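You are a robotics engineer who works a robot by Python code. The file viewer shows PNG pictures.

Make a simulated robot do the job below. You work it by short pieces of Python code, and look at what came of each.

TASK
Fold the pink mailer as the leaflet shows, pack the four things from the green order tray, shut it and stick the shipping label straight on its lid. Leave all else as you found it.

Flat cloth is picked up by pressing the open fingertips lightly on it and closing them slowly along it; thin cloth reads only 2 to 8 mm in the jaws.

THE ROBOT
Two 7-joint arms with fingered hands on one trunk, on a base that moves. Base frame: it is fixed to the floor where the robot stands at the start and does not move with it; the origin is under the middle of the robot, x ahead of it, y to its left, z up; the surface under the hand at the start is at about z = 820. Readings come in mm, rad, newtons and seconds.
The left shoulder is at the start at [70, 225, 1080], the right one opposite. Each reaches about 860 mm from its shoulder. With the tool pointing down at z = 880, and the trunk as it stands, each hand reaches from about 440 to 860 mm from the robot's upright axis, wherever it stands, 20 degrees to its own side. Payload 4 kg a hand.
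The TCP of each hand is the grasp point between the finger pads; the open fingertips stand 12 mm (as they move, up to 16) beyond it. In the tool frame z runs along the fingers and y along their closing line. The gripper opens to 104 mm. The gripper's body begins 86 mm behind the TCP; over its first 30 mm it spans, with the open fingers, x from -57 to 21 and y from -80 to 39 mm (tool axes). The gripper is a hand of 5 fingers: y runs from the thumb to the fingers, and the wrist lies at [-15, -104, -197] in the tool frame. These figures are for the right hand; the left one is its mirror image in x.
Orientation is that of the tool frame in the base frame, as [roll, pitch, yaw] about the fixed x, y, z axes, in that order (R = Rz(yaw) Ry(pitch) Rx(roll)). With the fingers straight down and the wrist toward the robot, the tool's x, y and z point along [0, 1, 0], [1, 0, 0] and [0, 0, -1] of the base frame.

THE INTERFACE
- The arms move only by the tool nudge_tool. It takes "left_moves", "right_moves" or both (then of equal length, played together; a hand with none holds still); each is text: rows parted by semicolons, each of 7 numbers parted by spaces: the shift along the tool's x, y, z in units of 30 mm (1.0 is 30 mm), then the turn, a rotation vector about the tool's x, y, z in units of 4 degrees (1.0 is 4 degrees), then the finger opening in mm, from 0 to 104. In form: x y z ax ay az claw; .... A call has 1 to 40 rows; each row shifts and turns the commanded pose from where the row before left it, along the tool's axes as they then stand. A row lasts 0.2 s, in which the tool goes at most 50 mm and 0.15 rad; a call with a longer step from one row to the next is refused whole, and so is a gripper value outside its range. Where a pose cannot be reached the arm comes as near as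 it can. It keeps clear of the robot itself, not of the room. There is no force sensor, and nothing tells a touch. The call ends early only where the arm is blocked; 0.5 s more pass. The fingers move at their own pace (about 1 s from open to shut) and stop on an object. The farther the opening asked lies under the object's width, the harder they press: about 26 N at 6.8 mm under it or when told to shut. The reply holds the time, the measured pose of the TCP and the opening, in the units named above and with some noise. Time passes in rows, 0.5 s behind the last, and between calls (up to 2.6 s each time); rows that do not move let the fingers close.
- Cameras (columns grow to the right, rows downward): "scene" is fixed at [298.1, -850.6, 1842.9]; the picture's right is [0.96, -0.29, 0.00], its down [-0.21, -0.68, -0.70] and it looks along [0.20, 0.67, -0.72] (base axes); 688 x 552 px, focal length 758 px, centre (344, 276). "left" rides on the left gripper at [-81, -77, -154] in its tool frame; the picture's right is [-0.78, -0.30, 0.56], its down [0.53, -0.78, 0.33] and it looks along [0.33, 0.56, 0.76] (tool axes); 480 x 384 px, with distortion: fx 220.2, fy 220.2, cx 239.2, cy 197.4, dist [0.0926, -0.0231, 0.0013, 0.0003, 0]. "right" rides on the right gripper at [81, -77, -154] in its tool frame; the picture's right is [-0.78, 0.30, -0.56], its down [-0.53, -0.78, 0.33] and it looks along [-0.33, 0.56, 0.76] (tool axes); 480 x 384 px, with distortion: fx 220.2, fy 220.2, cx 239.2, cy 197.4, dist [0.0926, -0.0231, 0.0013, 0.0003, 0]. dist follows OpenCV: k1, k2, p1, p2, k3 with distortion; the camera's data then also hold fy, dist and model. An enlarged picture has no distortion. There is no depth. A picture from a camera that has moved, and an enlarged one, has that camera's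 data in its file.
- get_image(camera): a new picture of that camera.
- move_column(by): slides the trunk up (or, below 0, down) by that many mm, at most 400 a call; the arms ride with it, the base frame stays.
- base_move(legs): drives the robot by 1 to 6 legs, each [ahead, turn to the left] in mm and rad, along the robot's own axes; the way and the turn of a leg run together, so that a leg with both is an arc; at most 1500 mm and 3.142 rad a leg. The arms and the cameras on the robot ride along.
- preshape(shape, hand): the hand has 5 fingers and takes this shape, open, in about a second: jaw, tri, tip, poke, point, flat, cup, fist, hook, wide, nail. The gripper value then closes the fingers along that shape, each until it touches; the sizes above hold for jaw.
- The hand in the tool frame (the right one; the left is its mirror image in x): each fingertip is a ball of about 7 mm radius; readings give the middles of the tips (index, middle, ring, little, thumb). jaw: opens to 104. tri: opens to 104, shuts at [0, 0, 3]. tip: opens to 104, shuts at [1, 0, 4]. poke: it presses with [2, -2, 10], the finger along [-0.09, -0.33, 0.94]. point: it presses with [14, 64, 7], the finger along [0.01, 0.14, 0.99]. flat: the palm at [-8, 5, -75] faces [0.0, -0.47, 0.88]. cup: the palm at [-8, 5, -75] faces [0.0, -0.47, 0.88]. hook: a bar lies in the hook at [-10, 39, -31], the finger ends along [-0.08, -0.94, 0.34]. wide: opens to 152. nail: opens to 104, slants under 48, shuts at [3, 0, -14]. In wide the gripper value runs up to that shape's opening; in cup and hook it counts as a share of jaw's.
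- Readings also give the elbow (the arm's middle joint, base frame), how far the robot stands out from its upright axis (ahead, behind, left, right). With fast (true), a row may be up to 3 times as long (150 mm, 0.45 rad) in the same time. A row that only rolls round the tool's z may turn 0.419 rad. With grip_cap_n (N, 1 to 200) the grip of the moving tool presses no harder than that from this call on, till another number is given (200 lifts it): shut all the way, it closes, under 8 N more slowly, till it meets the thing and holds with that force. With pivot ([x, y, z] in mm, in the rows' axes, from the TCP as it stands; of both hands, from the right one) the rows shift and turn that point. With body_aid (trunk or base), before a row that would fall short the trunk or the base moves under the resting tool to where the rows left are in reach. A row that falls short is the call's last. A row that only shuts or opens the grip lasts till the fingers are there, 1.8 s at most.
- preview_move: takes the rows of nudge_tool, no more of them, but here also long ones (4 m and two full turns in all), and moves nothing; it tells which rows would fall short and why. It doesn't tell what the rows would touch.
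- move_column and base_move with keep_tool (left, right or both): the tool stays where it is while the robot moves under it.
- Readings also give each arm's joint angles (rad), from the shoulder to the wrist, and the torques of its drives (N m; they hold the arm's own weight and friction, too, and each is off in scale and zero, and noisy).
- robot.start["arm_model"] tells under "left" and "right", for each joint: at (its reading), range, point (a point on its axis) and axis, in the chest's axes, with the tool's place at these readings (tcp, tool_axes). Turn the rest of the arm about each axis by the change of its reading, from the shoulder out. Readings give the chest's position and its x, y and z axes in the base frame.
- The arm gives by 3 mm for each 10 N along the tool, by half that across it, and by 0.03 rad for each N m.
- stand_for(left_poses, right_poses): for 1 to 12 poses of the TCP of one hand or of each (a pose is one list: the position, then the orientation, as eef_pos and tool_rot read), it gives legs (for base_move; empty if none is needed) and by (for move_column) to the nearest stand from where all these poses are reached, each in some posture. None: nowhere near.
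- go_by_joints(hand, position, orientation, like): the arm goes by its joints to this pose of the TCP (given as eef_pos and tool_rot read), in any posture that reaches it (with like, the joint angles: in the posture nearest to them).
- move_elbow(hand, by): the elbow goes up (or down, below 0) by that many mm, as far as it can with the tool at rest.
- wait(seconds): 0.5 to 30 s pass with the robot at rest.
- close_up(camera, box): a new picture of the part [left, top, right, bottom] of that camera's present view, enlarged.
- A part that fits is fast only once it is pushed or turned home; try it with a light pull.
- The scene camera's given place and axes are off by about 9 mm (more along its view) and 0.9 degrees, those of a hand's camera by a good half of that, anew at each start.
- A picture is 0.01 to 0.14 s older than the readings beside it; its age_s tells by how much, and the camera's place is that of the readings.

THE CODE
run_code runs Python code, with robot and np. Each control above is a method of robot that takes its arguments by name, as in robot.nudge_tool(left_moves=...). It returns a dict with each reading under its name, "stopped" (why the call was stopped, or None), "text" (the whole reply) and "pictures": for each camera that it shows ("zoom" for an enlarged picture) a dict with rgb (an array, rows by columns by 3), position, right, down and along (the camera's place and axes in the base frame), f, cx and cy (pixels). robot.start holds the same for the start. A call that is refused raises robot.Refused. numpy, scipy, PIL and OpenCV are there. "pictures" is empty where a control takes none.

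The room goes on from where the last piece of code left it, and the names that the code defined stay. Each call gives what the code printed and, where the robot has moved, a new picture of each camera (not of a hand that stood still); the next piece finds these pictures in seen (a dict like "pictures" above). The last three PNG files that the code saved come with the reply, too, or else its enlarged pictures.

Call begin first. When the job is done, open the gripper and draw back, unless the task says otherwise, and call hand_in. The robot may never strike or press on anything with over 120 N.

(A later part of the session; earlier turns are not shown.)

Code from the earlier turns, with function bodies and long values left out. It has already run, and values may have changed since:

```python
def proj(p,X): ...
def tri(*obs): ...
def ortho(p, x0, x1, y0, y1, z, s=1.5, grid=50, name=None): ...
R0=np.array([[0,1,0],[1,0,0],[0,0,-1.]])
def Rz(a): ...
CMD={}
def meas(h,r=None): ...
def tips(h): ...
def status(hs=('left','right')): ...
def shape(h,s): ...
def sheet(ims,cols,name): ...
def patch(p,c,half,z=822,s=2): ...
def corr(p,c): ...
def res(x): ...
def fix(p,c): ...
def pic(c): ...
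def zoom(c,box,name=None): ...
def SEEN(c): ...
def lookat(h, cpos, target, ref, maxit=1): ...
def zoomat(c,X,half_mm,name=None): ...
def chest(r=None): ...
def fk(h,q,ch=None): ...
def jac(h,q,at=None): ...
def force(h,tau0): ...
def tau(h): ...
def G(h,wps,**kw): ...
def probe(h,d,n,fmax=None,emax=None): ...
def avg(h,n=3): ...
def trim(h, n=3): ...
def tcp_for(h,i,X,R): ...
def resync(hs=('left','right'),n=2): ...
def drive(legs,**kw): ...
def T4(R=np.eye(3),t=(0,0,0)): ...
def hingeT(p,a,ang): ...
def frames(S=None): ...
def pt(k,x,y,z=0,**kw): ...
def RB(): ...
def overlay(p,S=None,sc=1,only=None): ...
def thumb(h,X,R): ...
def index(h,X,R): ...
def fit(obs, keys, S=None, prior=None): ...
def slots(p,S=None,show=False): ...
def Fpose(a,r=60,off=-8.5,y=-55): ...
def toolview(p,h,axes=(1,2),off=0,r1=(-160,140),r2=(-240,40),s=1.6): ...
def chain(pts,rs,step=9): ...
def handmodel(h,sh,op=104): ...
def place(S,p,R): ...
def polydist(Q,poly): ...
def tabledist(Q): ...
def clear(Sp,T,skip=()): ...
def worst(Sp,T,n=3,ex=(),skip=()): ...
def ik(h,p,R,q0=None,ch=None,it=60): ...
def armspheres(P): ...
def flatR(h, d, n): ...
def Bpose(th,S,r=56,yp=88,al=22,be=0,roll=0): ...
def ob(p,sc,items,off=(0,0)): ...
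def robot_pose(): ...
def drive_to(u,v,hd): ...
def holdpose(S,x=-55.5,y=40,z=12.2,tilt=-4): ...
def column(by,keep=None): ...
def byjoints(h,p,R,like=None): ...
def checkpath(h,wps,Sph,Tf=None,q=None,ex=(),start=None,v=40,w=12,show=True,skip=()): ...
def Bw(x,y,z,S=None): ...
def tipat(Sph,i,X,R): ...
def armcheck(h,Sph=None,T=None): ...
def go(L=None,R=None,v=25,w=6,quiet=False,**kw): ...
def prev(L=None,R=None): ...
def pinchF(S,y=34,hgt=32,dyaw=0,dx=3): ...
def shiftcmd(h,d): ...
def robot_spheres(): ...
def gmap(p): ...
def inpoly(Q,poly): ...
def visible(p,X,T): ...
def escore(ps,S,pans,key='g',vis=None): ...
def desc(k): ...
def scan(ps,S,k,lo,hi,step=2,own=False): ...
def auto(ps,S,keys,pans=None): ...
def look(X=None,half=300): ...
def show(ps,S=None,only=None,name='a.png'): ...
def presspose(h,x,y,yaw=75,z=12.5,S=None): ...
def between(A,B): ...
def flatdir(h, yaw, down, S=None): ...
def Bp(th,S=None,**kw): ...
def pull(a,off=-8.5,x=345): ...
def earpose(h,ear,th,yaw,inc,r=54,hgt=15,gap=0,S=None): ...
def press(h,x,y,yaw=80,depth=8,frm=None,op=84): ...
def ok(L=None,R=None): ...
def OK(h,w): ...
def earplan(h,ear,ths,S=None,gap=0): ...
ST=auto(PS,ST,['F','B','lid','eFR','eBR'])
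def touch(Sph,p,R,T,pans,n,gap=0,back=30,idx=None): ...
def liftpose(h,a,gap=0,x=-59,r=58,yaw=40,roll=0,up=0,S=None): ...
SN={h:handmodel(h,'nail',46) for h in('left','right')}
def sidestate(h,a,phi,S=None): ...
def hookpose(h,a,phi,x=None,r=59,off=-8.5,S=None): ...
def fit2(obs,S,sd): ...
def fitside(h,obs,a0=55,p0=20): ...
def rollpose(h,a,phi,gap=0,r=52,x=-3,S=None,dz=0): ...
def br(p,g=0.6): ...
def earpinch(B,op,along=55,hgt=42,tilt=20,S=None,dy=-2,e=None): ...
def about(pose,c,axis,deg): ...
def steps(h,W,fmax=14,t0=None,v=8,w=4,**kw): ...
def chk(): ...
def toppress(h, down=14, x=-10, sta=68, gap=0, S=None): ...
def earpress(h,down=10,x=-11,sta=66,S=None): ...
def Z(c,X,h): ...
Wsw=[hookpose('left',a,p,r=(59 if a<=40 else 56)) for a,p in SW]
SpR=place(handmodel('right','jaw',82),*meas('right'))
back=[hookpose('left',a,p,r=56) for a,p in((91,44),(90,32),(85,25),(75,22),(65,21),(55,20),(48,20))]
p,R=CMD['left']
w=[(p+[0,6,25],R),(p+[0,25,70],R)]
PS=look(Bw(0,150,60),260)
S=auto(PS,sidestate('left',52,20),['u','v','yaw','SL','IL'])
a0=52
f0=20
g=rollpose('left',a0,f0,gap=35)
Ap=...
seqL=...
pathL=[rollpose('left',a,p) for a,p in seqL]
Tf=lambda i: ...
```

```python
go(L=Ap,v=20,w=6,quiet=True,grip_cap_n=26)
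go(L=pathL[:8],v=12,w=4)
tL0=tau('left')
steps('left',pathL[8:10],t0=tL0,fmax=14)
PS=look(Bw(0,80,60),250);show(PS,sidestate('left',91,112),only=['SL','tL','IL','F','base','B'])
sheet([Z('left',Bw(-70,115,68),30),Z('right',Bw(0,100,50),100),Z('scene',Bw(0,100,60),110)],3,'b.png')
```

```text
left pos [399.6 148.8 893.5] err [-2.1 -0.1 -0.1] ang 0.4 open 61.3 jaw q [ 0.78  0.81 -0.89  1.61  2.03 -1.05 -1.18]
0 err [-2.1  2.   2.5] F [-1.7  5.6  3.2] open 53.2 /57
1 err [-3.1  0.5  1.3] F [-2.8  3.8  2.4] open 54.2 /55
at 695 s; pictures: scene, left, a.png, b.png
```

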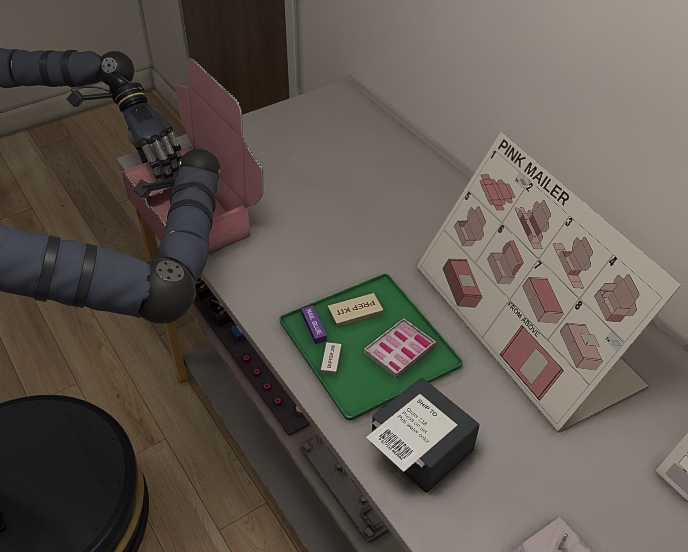

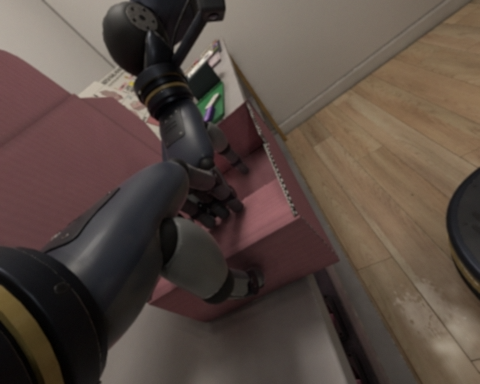

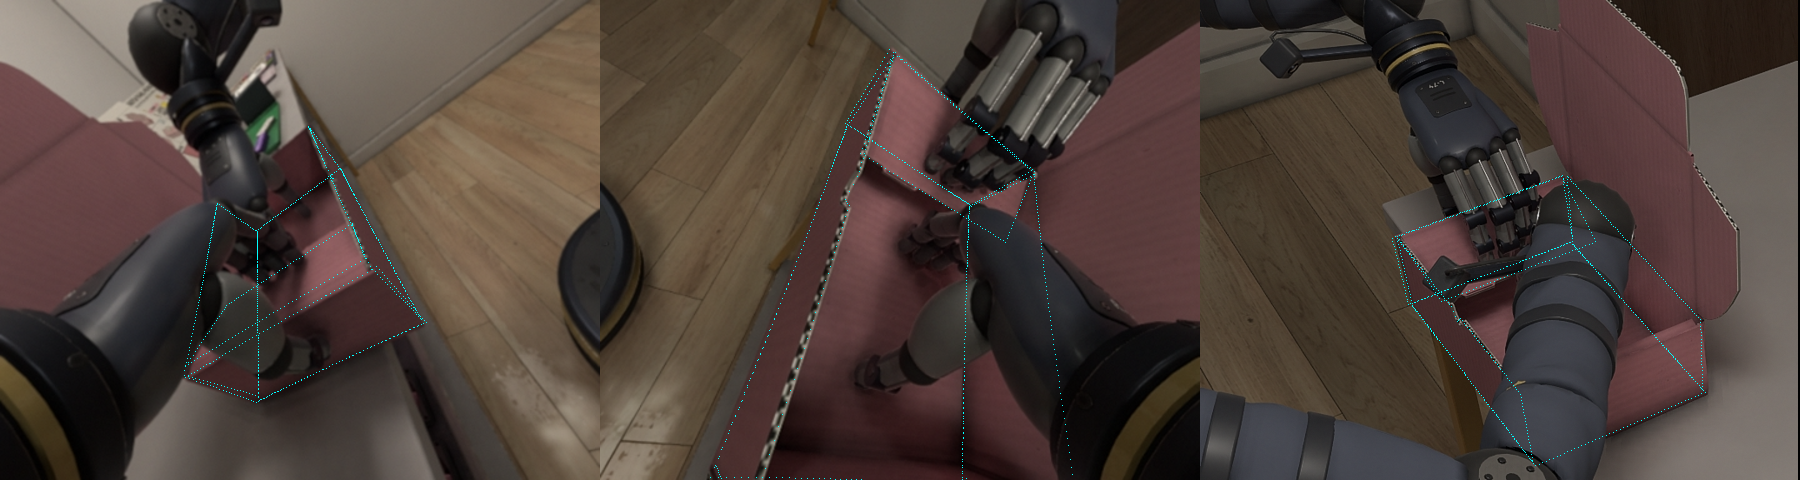

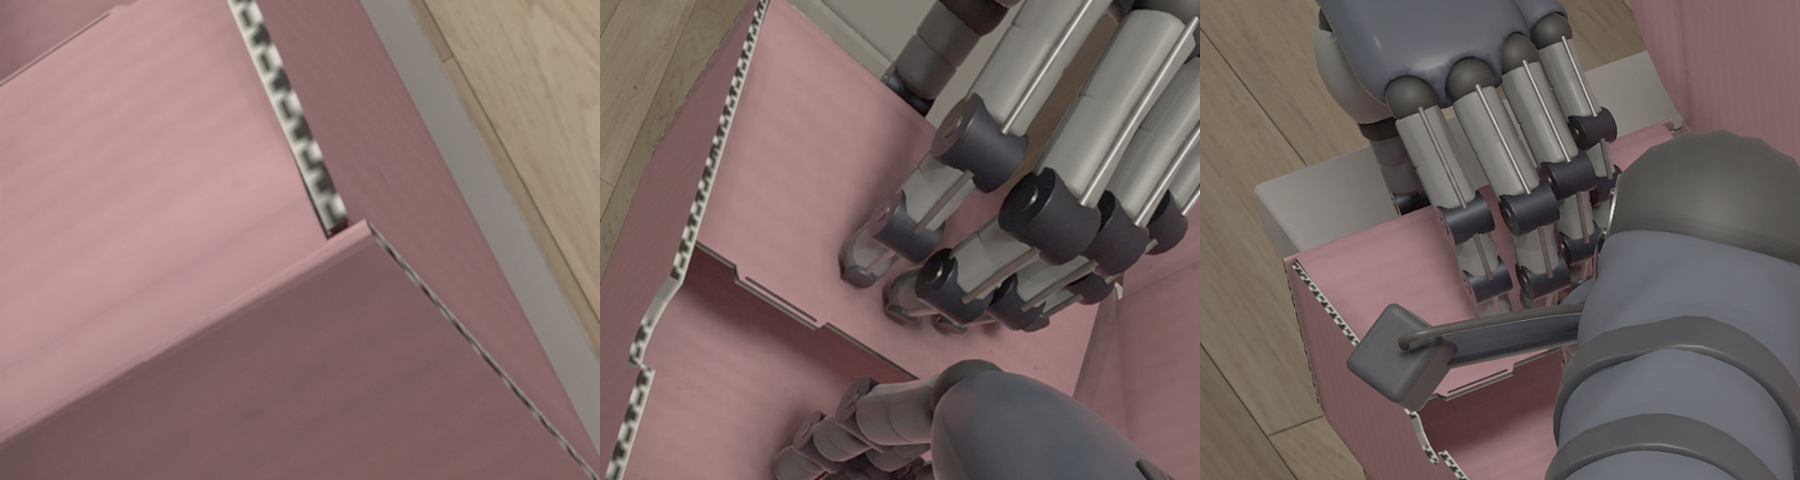

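```python
r=steps('left',pathL[10:],t0=tL0,fmax=16,grip_cap_n=26)
ims=[Z('right',Bw(-40,110,8),40)]
if r is None:
    go(L=[(CMD['left'][0],CMD['left'][1],0)]);print(force('left',tL0).round(1))
ims+=[Z('right',Bw(-40,110,8),40),Z('left',Bw(-70,115,68),30)];sheet(ims,3,'b.png')
```

```text
0 err [-3.3  1.  -0.2] F [-2.2  5.9  2.9] open 50.0 /52
1 err [-3.2  0.2 -0.4] F [-3.3  4.6  3.6] open 48.7 /48
2 err [-3.2  0.2  1.9] F [-2.7  4.6  3.8] open 45.1 /44
3 err [-3.6  1.5  0.6] F [-2.9  6.5  4.1] open 38.6 /40
4 err [-3.2  0.9  0.7] F [-3.2  9.3  4.6] open 34.5 /35
5 err [-4.   0.3  2. ] F [-3.3  9.4  6.1] open 29.0 /28
6 err [-2.5 -1.3  5.8] F [-4.8  5.5 10.1] open 24.0 /22
7 err [-2.7 -2.9  6.3] F [-4.1  3.  13.3] open 24.0 /16
8 err [-2.4 -5.5  8. ] F [-6.8 -0.9 18.2] open 23.1 /10
force limit
at 701 s; pictures: scene, left, b.png
```

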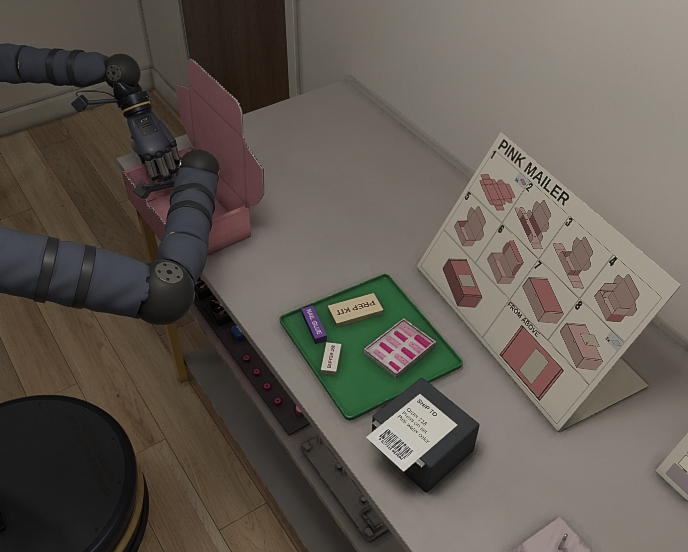

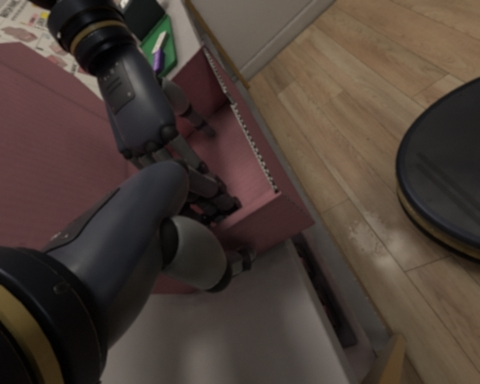

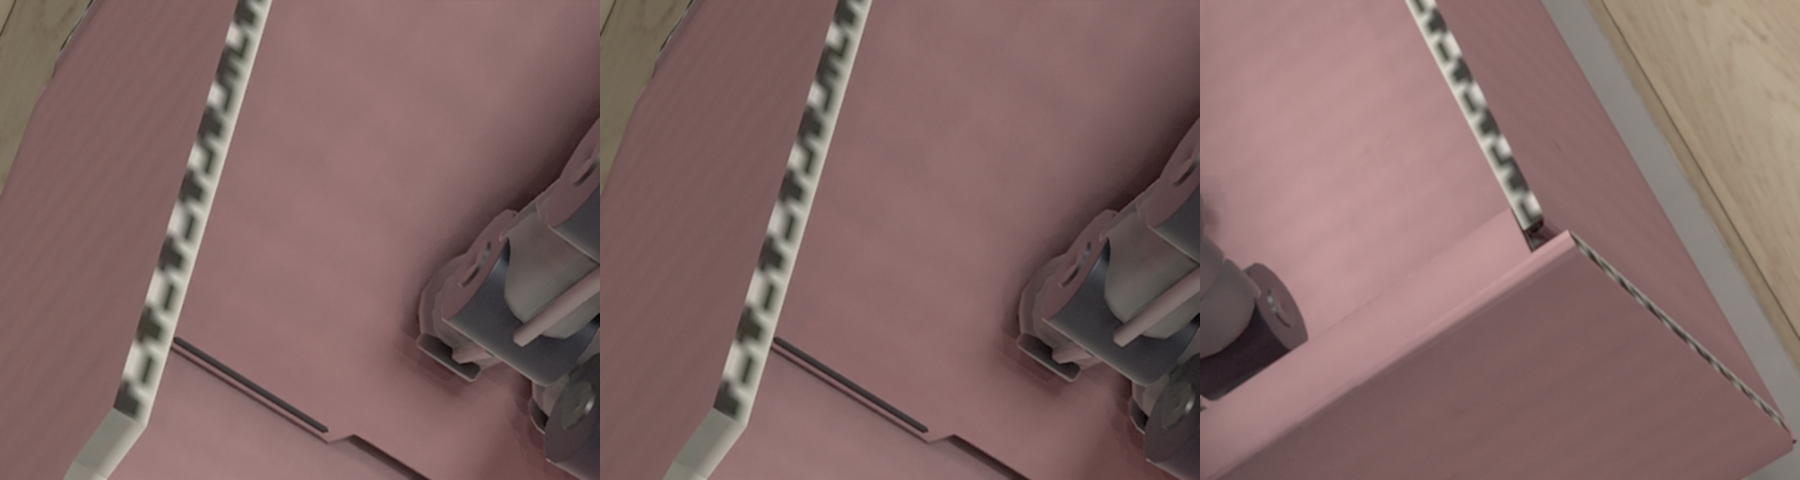

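```python
pm,Rm=meas('left');p,R=CMD['left']
ims=[]
go(L=[(np.r_[p[0],pm[1],pm[2]+0.5],R,0)],v=5);print(force('left',tL0).round(1));print((RB().T@(np.array(tips('left'))-Bw(0,0,0)).T).T.round(1));ims.append(Z('right',Bw(-40,110,8),40))
p,R=CMD['left']
for d in(2,4):
    go(L=[(p+[0,d*0.7,d],R,0)],v=4);print(force('left',tL0).round(1));ims.append(Z('right',Bw(-40,110,8),40))
sheet(ims,3,'b.png')
```

```text
left pos [397.8 163.4 854.7] err [-3.1  0.2  0.6] ang 0.6 open 21.8 jaw q [ 0.99  0.76 -1.13  1.66  1.64 -1.15 -0.84]
[-5.5  5.3  4.7]
[[-22.9  94.   29.5]
 [ -6.6  93.2  31.6]
 [ 10.5  95.1  34.3]
 [ 26.3  94.   44.5]
 [-16.7 125.6  31.5]]
left pos [397.8 163.7 854.9] err [-3.1 -0.9 -1.2] ang 0.6 open 21.7 jaw q [ 0.99  0.76 -1.13  1.66  1.64 -1.15 -0.84]
[-5.6  2.1  1.3]
left pos [397.5 163.2 854.8] err [-3.5 -2.8 -3.3] ang 0.6 open 20.8 jaw q [ 0.99  0.77 -1.13  1.66  1.64 -1.16 -0.84]
[-4.  -1.  -1.4]
at 703 s; pictures: scene, b.png
```

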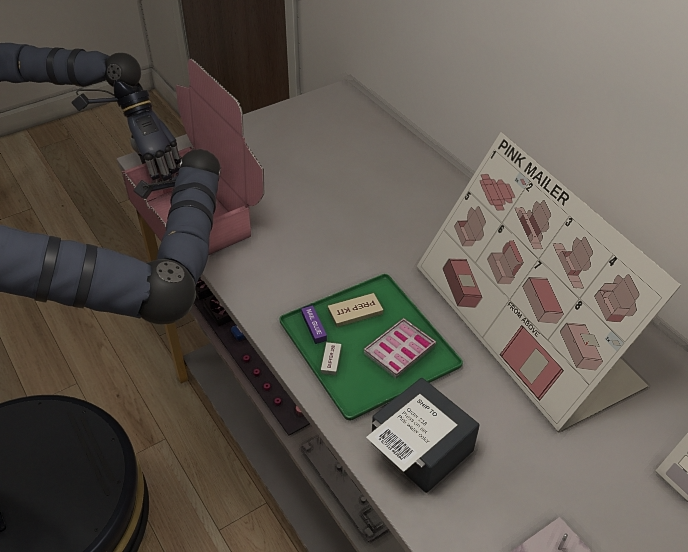

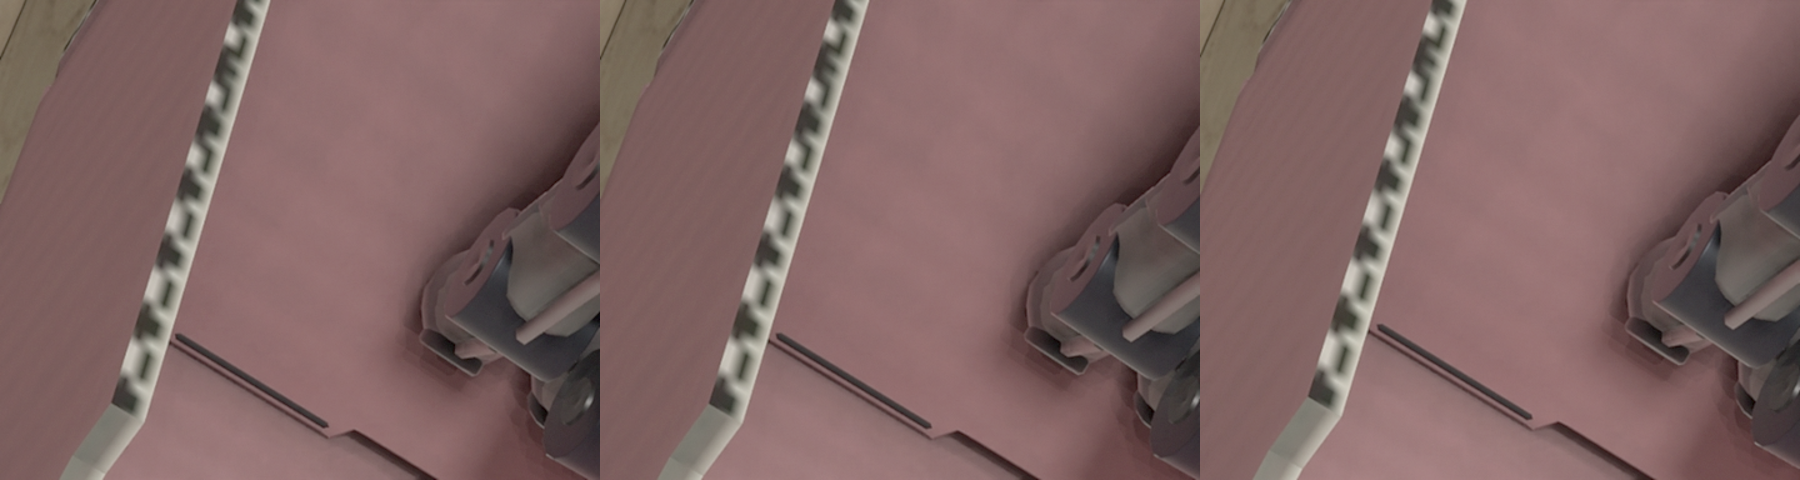

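```python
pm,Rm=meas('left');p,R=CMD['left']
pc=Bw(-17,107,33);pc[0]=p[0]
go(L=[(pc,R,0)],quiet=True);go(L=[(pc-[0,4,0],R,54)],quiet=True)
pl=pc+[0,-3,-16]
go(L=[(pl,R,54)],v=8,quiet=True);print((RB().T@(np.array(tips('left'))-Bw(0,0,0)).T).T.round(1));tL0=tau('left')
ims=[Z('right',Bw(-40,110,8),40)]
go(L=[(pl+[0,2,0],R,30)],quiet=True)
go(L=[(pl+[0,4,1],R,0)],grip_cap_n=60);print(force('left',tL0).round(1));print((RB().T@(np.array(tips('left'))-Bw(0,0,0)).T).T.round(1));ims.append(Z('right',Bw(-40,110,8),40))
go(L=[(pl+[0,8,3],R,0)],v=3);print(force('left',tL0).round(1));print((RB().T@(np.array(tips('left'))-Bw(0,0,0)).T).T.round(1));ims.append(Z('right',Bw(-40,110,8),40))
sheet(ims,3,'b.png')
```

```text
[[-24.3  69.9  12.2]
 [ -6.3  68.2  12.9]
 [ 10.5  69.1  15.9]
 [ 24.7  66.7  27.5]
 [-17.9 137.9  13.1]]
left pos [398.1 162.3 836.5] err [-2.8  2.  -3.1] ang 0.5 open 23.0 jaw q [ 0.96  0.75 -1.14  1.64  1.62 -1.13 -0.85]
[-0.7  4.3 -1. ]
[[-22.   92.8  11.4]
 [ -6.   92.7  12.1]
 [  9.   91.3  15.2]
 [ 25.6  92.2  25.7]
 [-18.3 124.4  14.2]]
left pos [398.2 166.3 837.4] err [-2.7  2.1 -4.2] ang 0.6 open 13.8 jaw q [ 0.96  0.76 -1.14  1.64  1.62 -1.14 -0.86]
[-0.6  3.1 -4.1]
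[[-22.8 101.7  12.4]
 [ -5.8 102.   14.5]
 [ 11.2 100.   15.9]
 [ 26.3 101.5  27.9]
 [-17.1 121.6  15.5]]
at 708 s; pictures: scene, left, b.png
```

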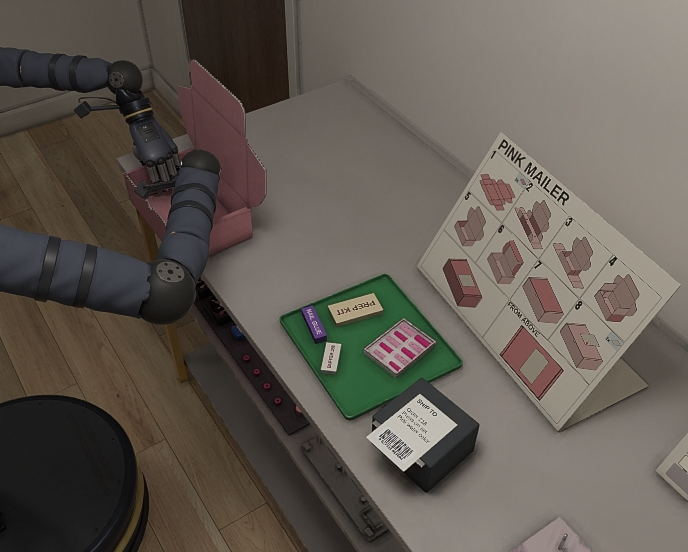

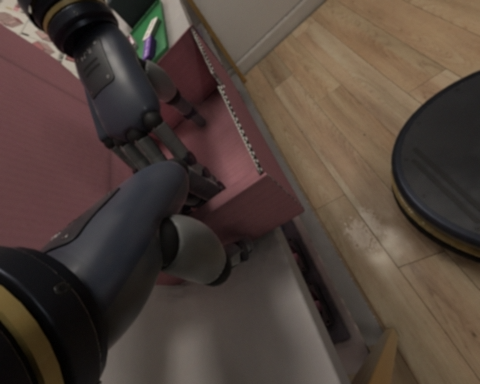

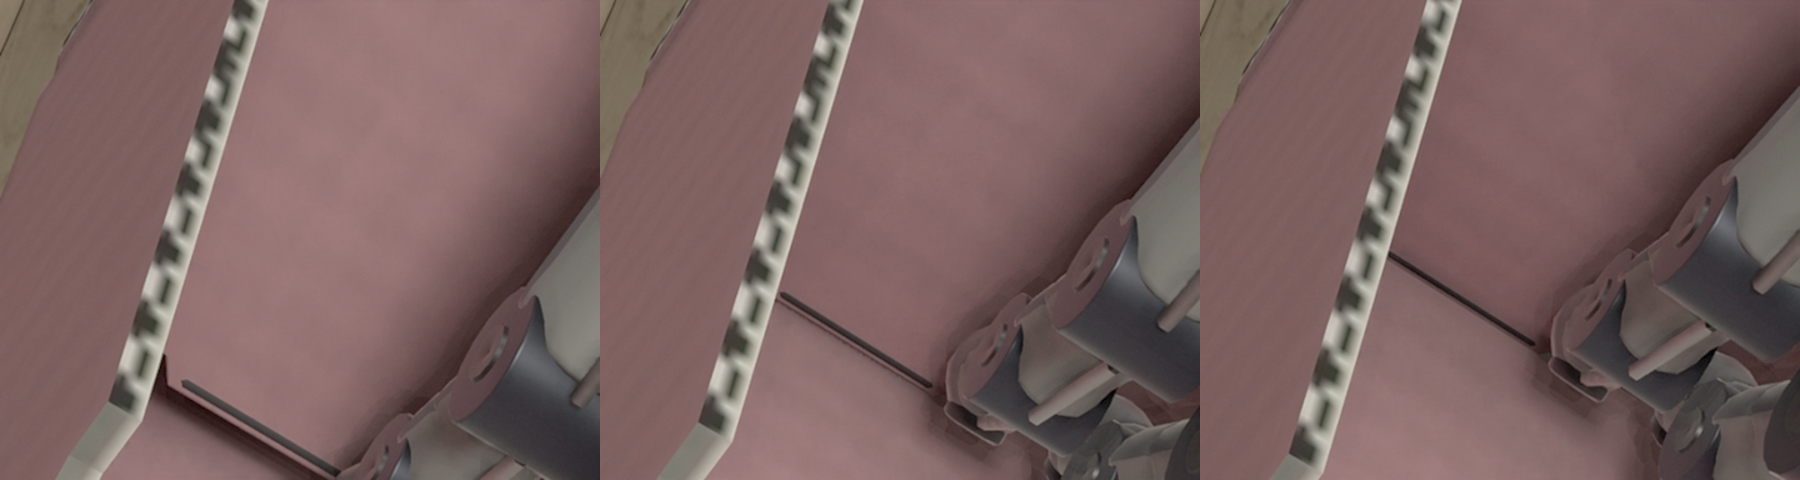

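```python
go(L=[(pl+[0,10,2],R,0)],v=3);print(force('left',tL0).round(1));print((RB().T@(np.array(tips('left'))-Bw(0,0,0)).T).T.round(1));ims=[Z('right',Bw(-35,110,4),25)]
pm=meas('left')[0];go(L=[(np.r_[CMD['left'][0][0],pm[1]-1,pm[2]+2],R,0)],quiet=True);go(L=[(CMD['left'][0],R,54)])
ims+=[Z('right',Bw(-35,110,4),25),Z('right',Bw(0,110,30),100)]
sheet(ims,3,'b.png')
```

```text
left pos [398.4 165.9 837.8] err [-2.5 -0.3 -2.8] ang 0.6 open 12.1 jaw q [ 0.96  0.76 -1.14  1.63  1.62 -1.14 -0.86]
[-2.3  2.  -4.7]
[[-23.2 103.3  13.5]
 [ -5.1 101.9  13.5]
 [ 10.9 100.3  16.5]
 [ 26.6 101.4  27.8]
 [-17.4 121.7  15.6]]
left pos [398.2 162.6 840.4] err [-2.7 -2.4  0.6] ang 0.4 open 53.2 jaw q [ 0.96  0.75 -1.14  1.64  1.62 -1.14 -0.86]
at 711 s; pictures: scene, left, b.png
```

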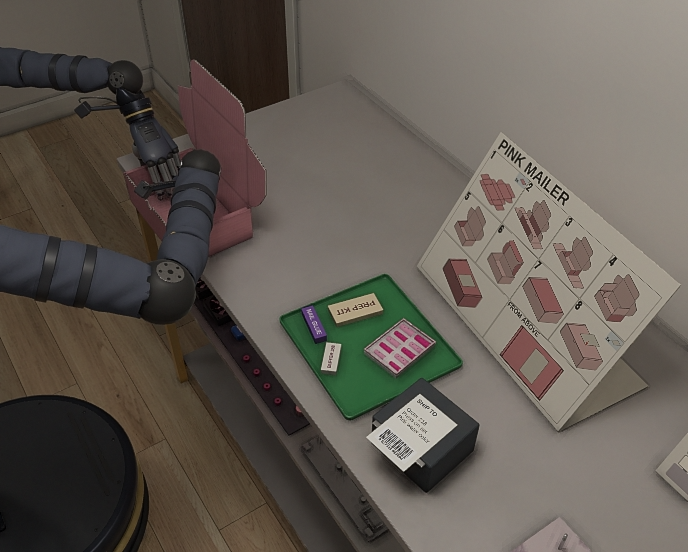

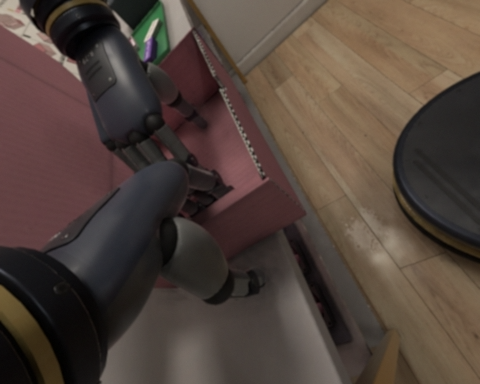

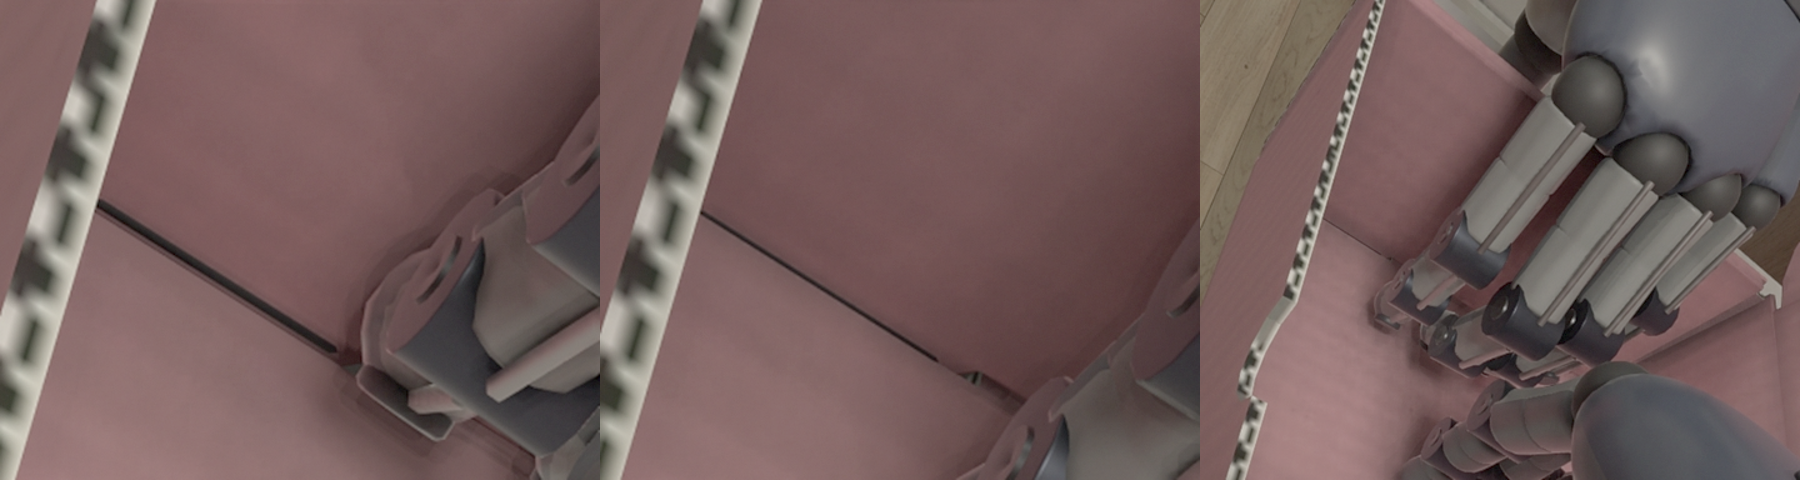

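```python
ST.update(SL=90,tL=90,IL=90,eBL=90,eFL=90,eFR=90,eBR=90,F=90,B=87)
p,R=CMD['right'];go(R=[(p+[0,0,20],R),(p+[0,-25,110],R,54)],v=15,quiet=True)
PS=look(Bw(0,0,80),260);S=auto(PS,ST,['u','v','yaw','B']);ST.update(S);show(PS,S)
def wallpinch(h,op=50,z=30,x=-15,S=None):
    S=S or ST;s=-1 if h=='right' else 1
    return (Bw(x,s*113.5,z,S),Rz(S['yaw']-s*90)@R0,op)
wr=wallpinch('right');wl=wallpinch('left')
w=[(wr[0]+[0,0,85],wr[1],50),wr];ok(R=w);go(R=w,L=[wl,wl],v=15)
go(L=[wl[:2]+(0,)],R=[wr[:2]+(0,)],grip_cap_n=20)
S2=dict(ST,u=480,v=25,yaw=0)
WL=[(wl[0]+[0,0,4],wl[1],0),(wallpinch('left',0,34,S=S2)),wallpinch('left',0,30,S=S2)];WR=[(wr[0]+[0,0,4],wr[1],0),(wallpinch('right',0,34,S=S2)),wallpinch('right',0,30,S=S2)]
ok(L=WL,R=WR);go(L=WL,R=WR,v=10)
ST.update(u=480,v=25,yaw=0)
go(L=[wallpinch('left')],R=[wallpinch('right')],quiet=True)
go(L=[wallpinch('left',z=130,x=-35)],R=[wallpinch('right',z=130,x=-35)],v=20)
PS=look(Bw(0,0,80),260);S=auto(PS,ST,['u','v','yaw','B']);ST.update(S);show(PS,S,name='b.png')
sheet([Z('left',Bw(0,-110,20),90),Z('right',Bw(0,110,20),90),Z('scene',Bw(0,0,50),170)],3,'c.png')
```

```text
{'u': 421.7, 'v': 46.2, 'yaw': 2.7, 'B': 85.7}
left pos [400.1 159.  849.5] err [-1.2  0.2 -2.1] ang 0.5 open 50.4 jaw q [ 0.98  0.75 -1.13  1.66  1.61 -1.14 -0.82]
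right pos [412.2 -66.3 850.8] err [ 0.2  1.6 -0.8] ang 0.2 open 50.1 jaw q [ 1.09  0.69 -1.26  1.57  1.7  -1.13 -0.91]
left pos [400.3 159.1 849.6] err [-1.1  0.3 -2. ] ang 0.5 open 1.9 jaw q [ 0.98  0.75 -1.13  1.65  1.62 -1.15 -0.82]
right pos [412.1 -66.6 850.7] err [-0.   1.4 -0.9] ang 0.5 open 3.1 jaw q [ 1.09  0.69 -1.26  1.57  1.7  -1.13 -0.92]
left pos [462.9 138.5 850.3] err [-2.1  0.  -1.3] ang 0.4 open 0.5 jaw q [ 1.08  0.56 -1.14  1.33  1.66 -1.23 -0.99]
right pos [464.3 -87.5 850.9] err [-0.7  1.  -0.7] ang 0.6 open 2.1 jaw q [ 1.12  0.62 -1.22  1.34  1.74 -1.18 -1.03]
left pos [444.6 138.5 952. ] err [-0.4  0.   0.4] ang 0.3 open 50.1 jaw q [ 1.2   0.63 -1.1   1.51  1.72 -1.34 -0.8 ]
right pos [445.8 -87.1 948. ] err [ 0.8  1.4 -3.6] ang 0.2 open 49.5 jaw q [ 1.25  0.7  -1.18  1.52  1.79 -1.29 -0.84]
{'u': 478.3, 'v': 26.4, 'yaw': -0.0, 'B': 85.6}
at 724 s; pictures: scene, right, left, a.png, b.png, c.png
```

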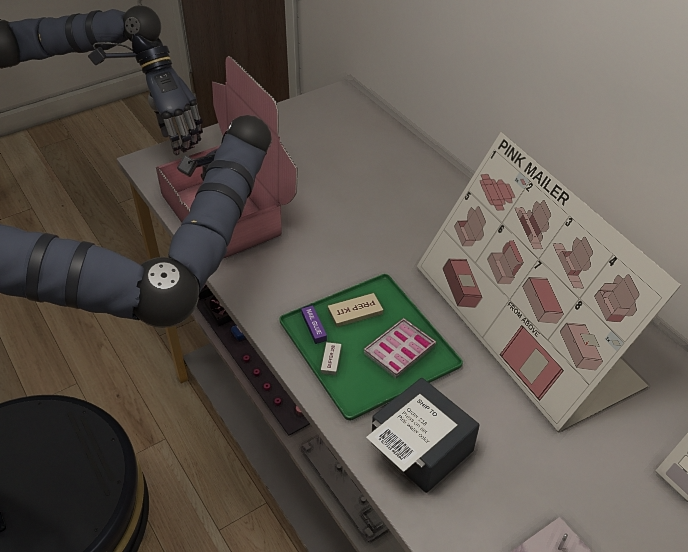

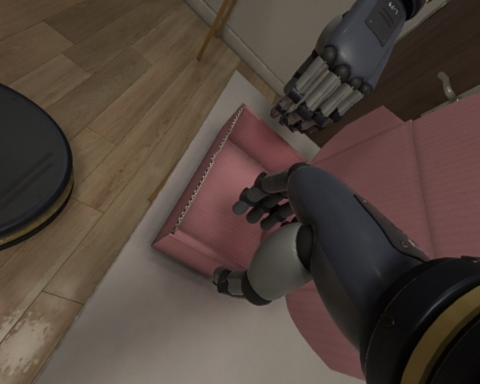

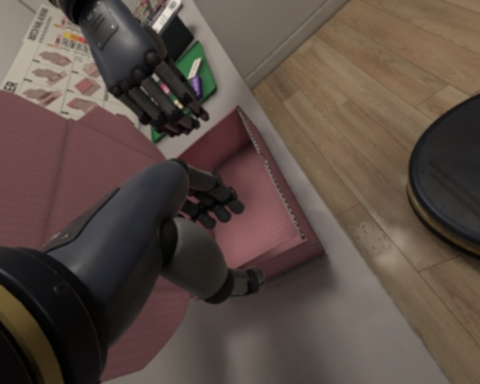

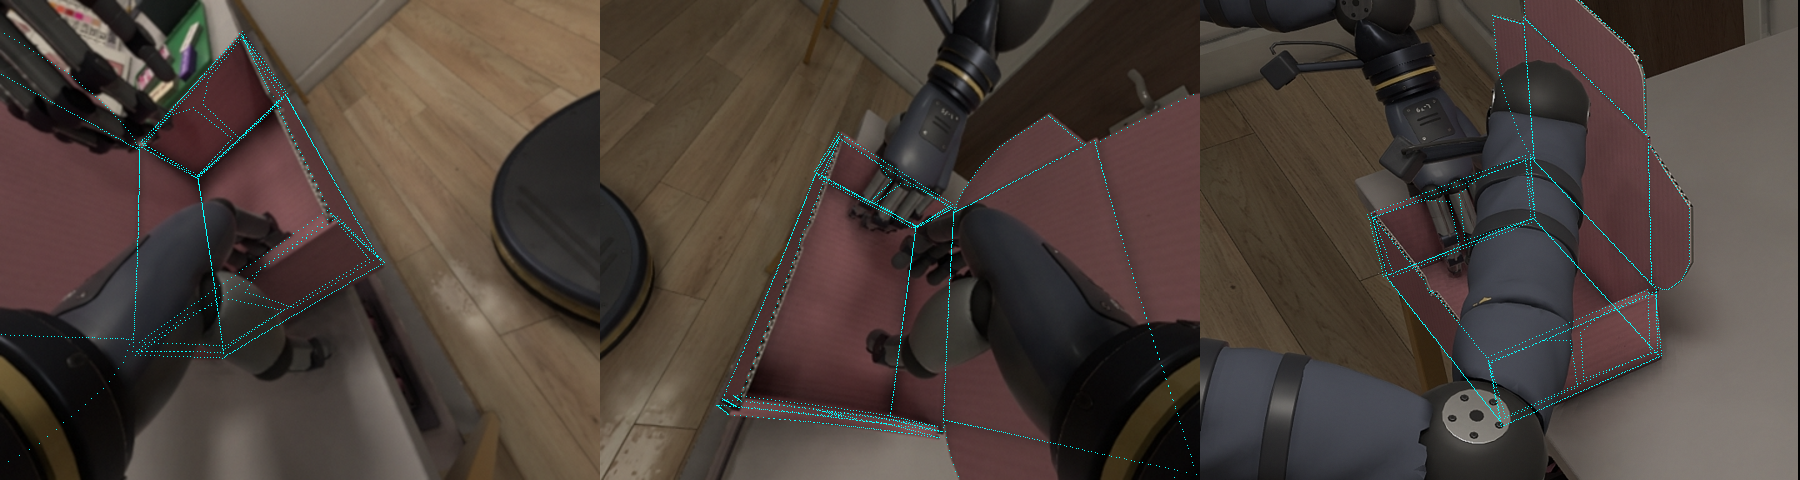

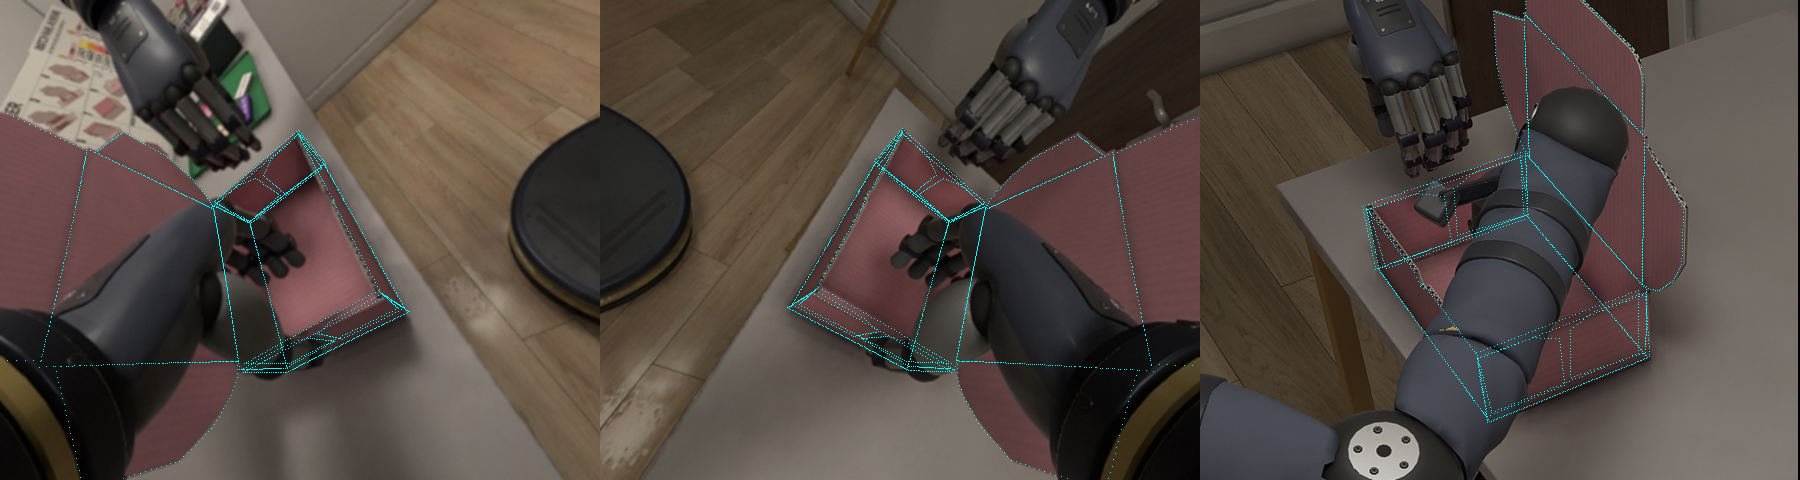

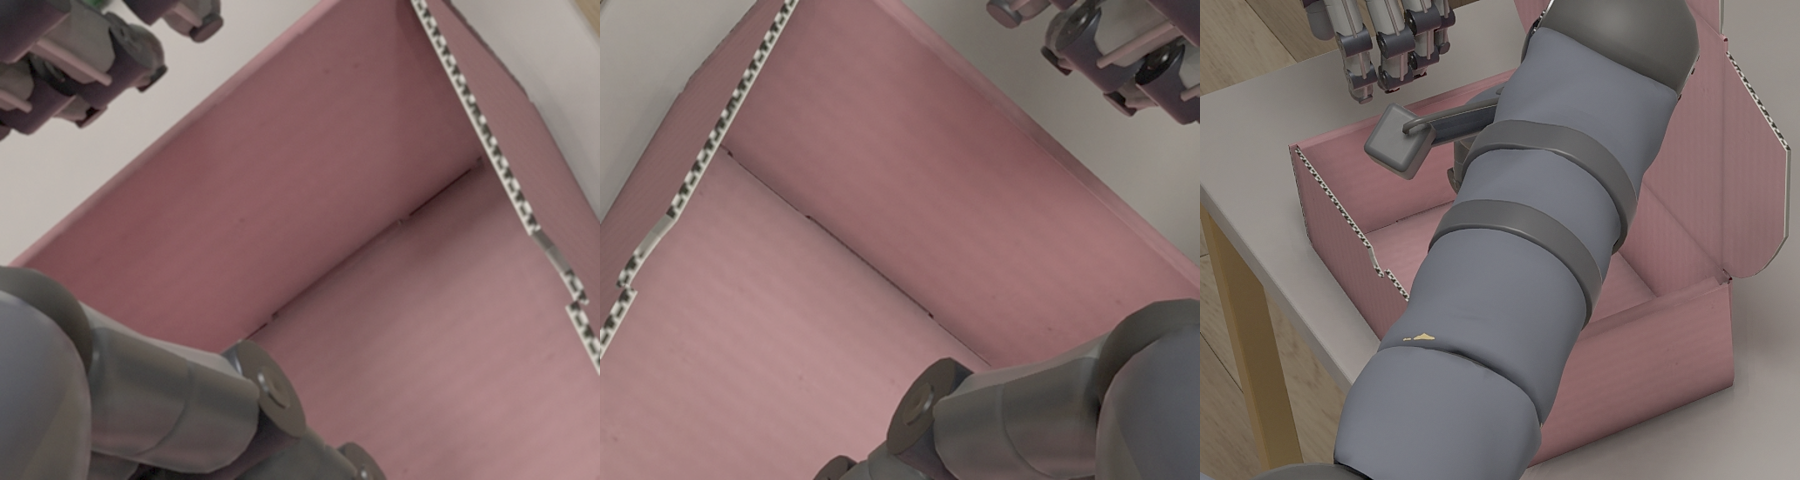

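```python
wl=[(np.array([410,230,990.]),Rz(-60)@R0,50)]
wr=[(np.array([420,-170,985.]),Rz(50)@R0,84),(np.array([450,-400,990.]),Rz(-10)@R0,104)]
ok(L=wl,R=wr);checkpath('right',wr,lambda o:handmodel('right','jaw',o));go(L=wl,R=wr,v=30,w=8)
p1=pic('right');s1=zoomat('scene',[555,-420,830],190)
z1=zoomat('right',[530,-390,835],150)
ortho(z1,430,690,-560,-280,840,s=3,name='a.png');ortho(s1,430,690,-560,-280,840,s=3,name='b.png')
```

```text
0 q [ 1.23  1.06 -1.13  1.92  1.5  -1.11 -0.06] err 0.0 marg 0.59 (54.9, 'IR', 1) (184.8, 'dR', 20)
1 q [ 1.18  1.36 -1.09  1.81  1.13 -1.16  0.67] err 0.0 marg 0.58 (88.0, 'dR', 47) (288.1, 'dR', 20)
left pos [408.9 229.4 989.4] err [-1.1 -0.6 -0.6] ang 0.5 open 50.1 jaw q [ 1.18  1.   -1.03  1.88  1.6  -1.21 -0.26]
right pos [ 451.2 -401.6  988.6] err [ 1.2 -1.6 -1.4] ang 0.4 open 99.7 jaw q [ 1.28  1.37 -1.2   1.8   1.15 -1.14  0.67]
at 727 s; pictures: scene, right, left, a.png, b.png
```

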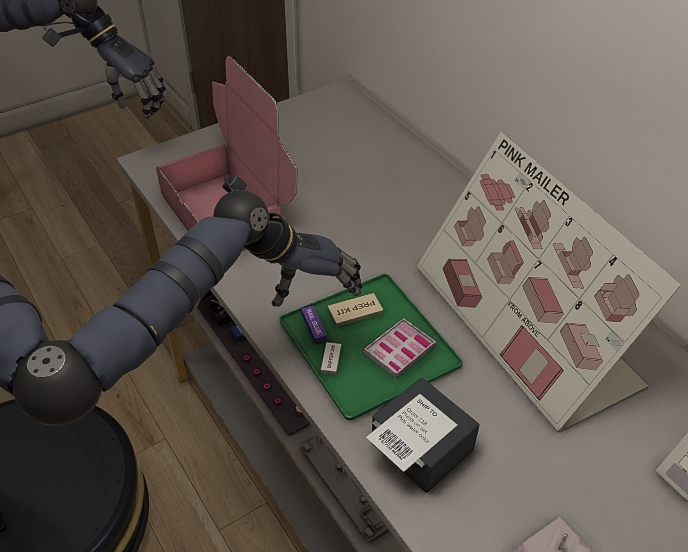

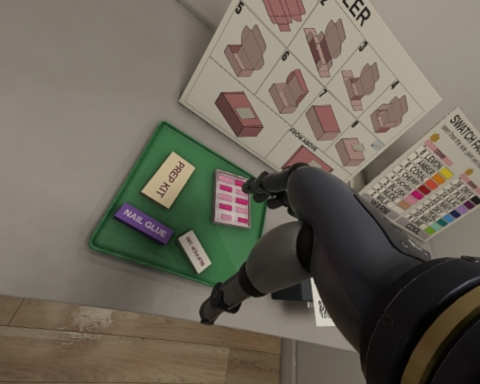

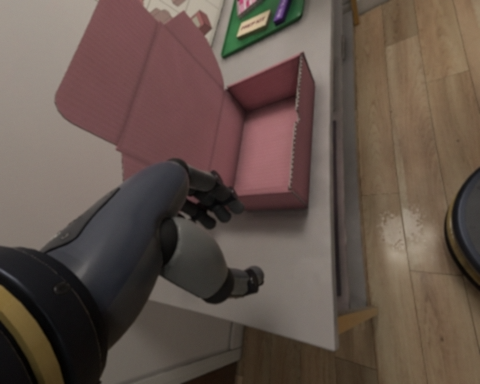

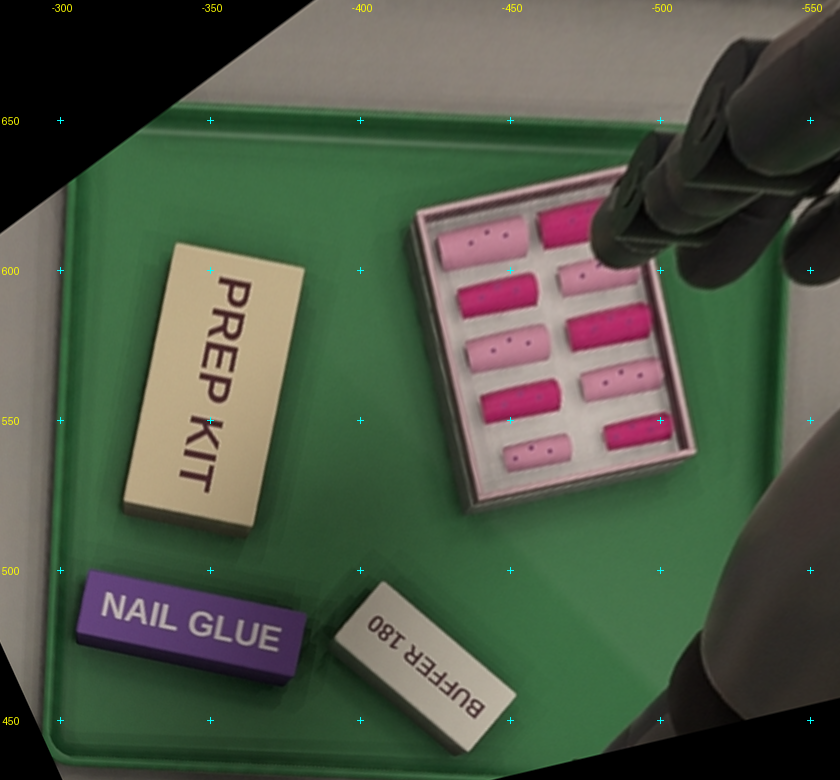

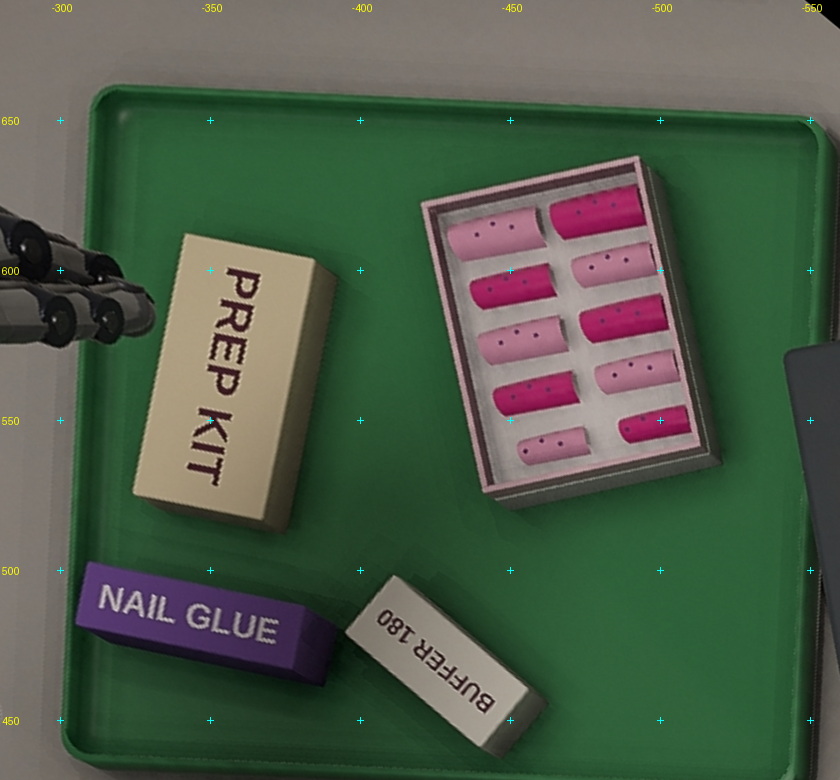

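```python
def o2(p,px,py,x1=690,y1=-280,s=3,z=840): return (p,)+tuple(proj(p,np.array([x1-py/s,y1-px/s,z])))
A_={'prep':[(176,243),(304,268),(253,526),(124,501)],'glue':[(90,571),(306,612),(294,671),(77,630)],'buffer':[(384,581),(516,694),(468,752),(334,637)],'case':[(416,212),None,(696,453),(477,503)]}
B_={'prep':[(185,234),(314,259),(264,519),(134,493)],'glue':[(88,562),(305,605),(293,666),(76,623)],'buffer':[(394,575),(528,688),(480,745),(346,631)],'case':[(421,203),(639,156),(704,443),(484,492)]}
IT={}
for k in A_:
    P=[]
    for a_,b_ in zip(A_[k],B_[k]):
        if a_ is None: P.append(None);continue
        r=tri(o2(z1,*a_),o2(s1,*b_));X=r[0] if isinstance(r,tuple) else r;P.append(np.array(X))
    if P[1] is None: P[1]=P[0]+P[2]-P[3]
    P=np.array(P);c=P.mean(0);e1=(P[1]-P[0]+P[2]-P[3])/2;e2=(P[0]-P[3]+P[1]-P[2])/2
    if np.linalg.norm(e1)<np.linalg.norm(e2): e1,e2=e2,e1
    IT[k]=dict(c=c,L=np.linalg.norm(e1),W=np.linalg.norm(e2),az=np.degrees(np.arctan2(e1[1],e1[0])));print(k,c.round(1),P[:,2].round(1),{q:round(IT[k][q],1) for q in('L','W','az')})
print(tri(o2(z1,52,745),o2(s1,68,748)))
sheet([Z('right',IT['case']['c'],70),Z('scene',IT['case']['c'],70),Z('scene',[480,-370,830],90)],3,'a.png')
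```

```text
prep [ 565.4 -352.1  835.9] [835.9 836.1 836.  835.8] {'L': np.float64(88.7), 'W': np.float64(44.3), 'az': np.float64(-11.2)}
glue [ 483.9 -344.1  840.6] [840.8 840.5 840.6 840.6] {'L': np.float64(73.4), 'W': np.float64(20.4), 'az': np.float64(-100.9)}
buffer [ 470.2 -423.4  836.7] [836.9 836.8 836.8 836.2] {'L': np.float64(59.0), 'W': np.float64(25.0), 'az': np.float64(-130.5)}
case [ 582.  -466.7  838. ] [838.  838.1 838.  837.9] {'L': np.float64(99.3), 'W': np.float64(75.4), 'az': np.float64(12.1)}
(array([ 443.048, -297.266,  833.354]), [0.2, 0.2])
at 727 s; pictures: a.png
```

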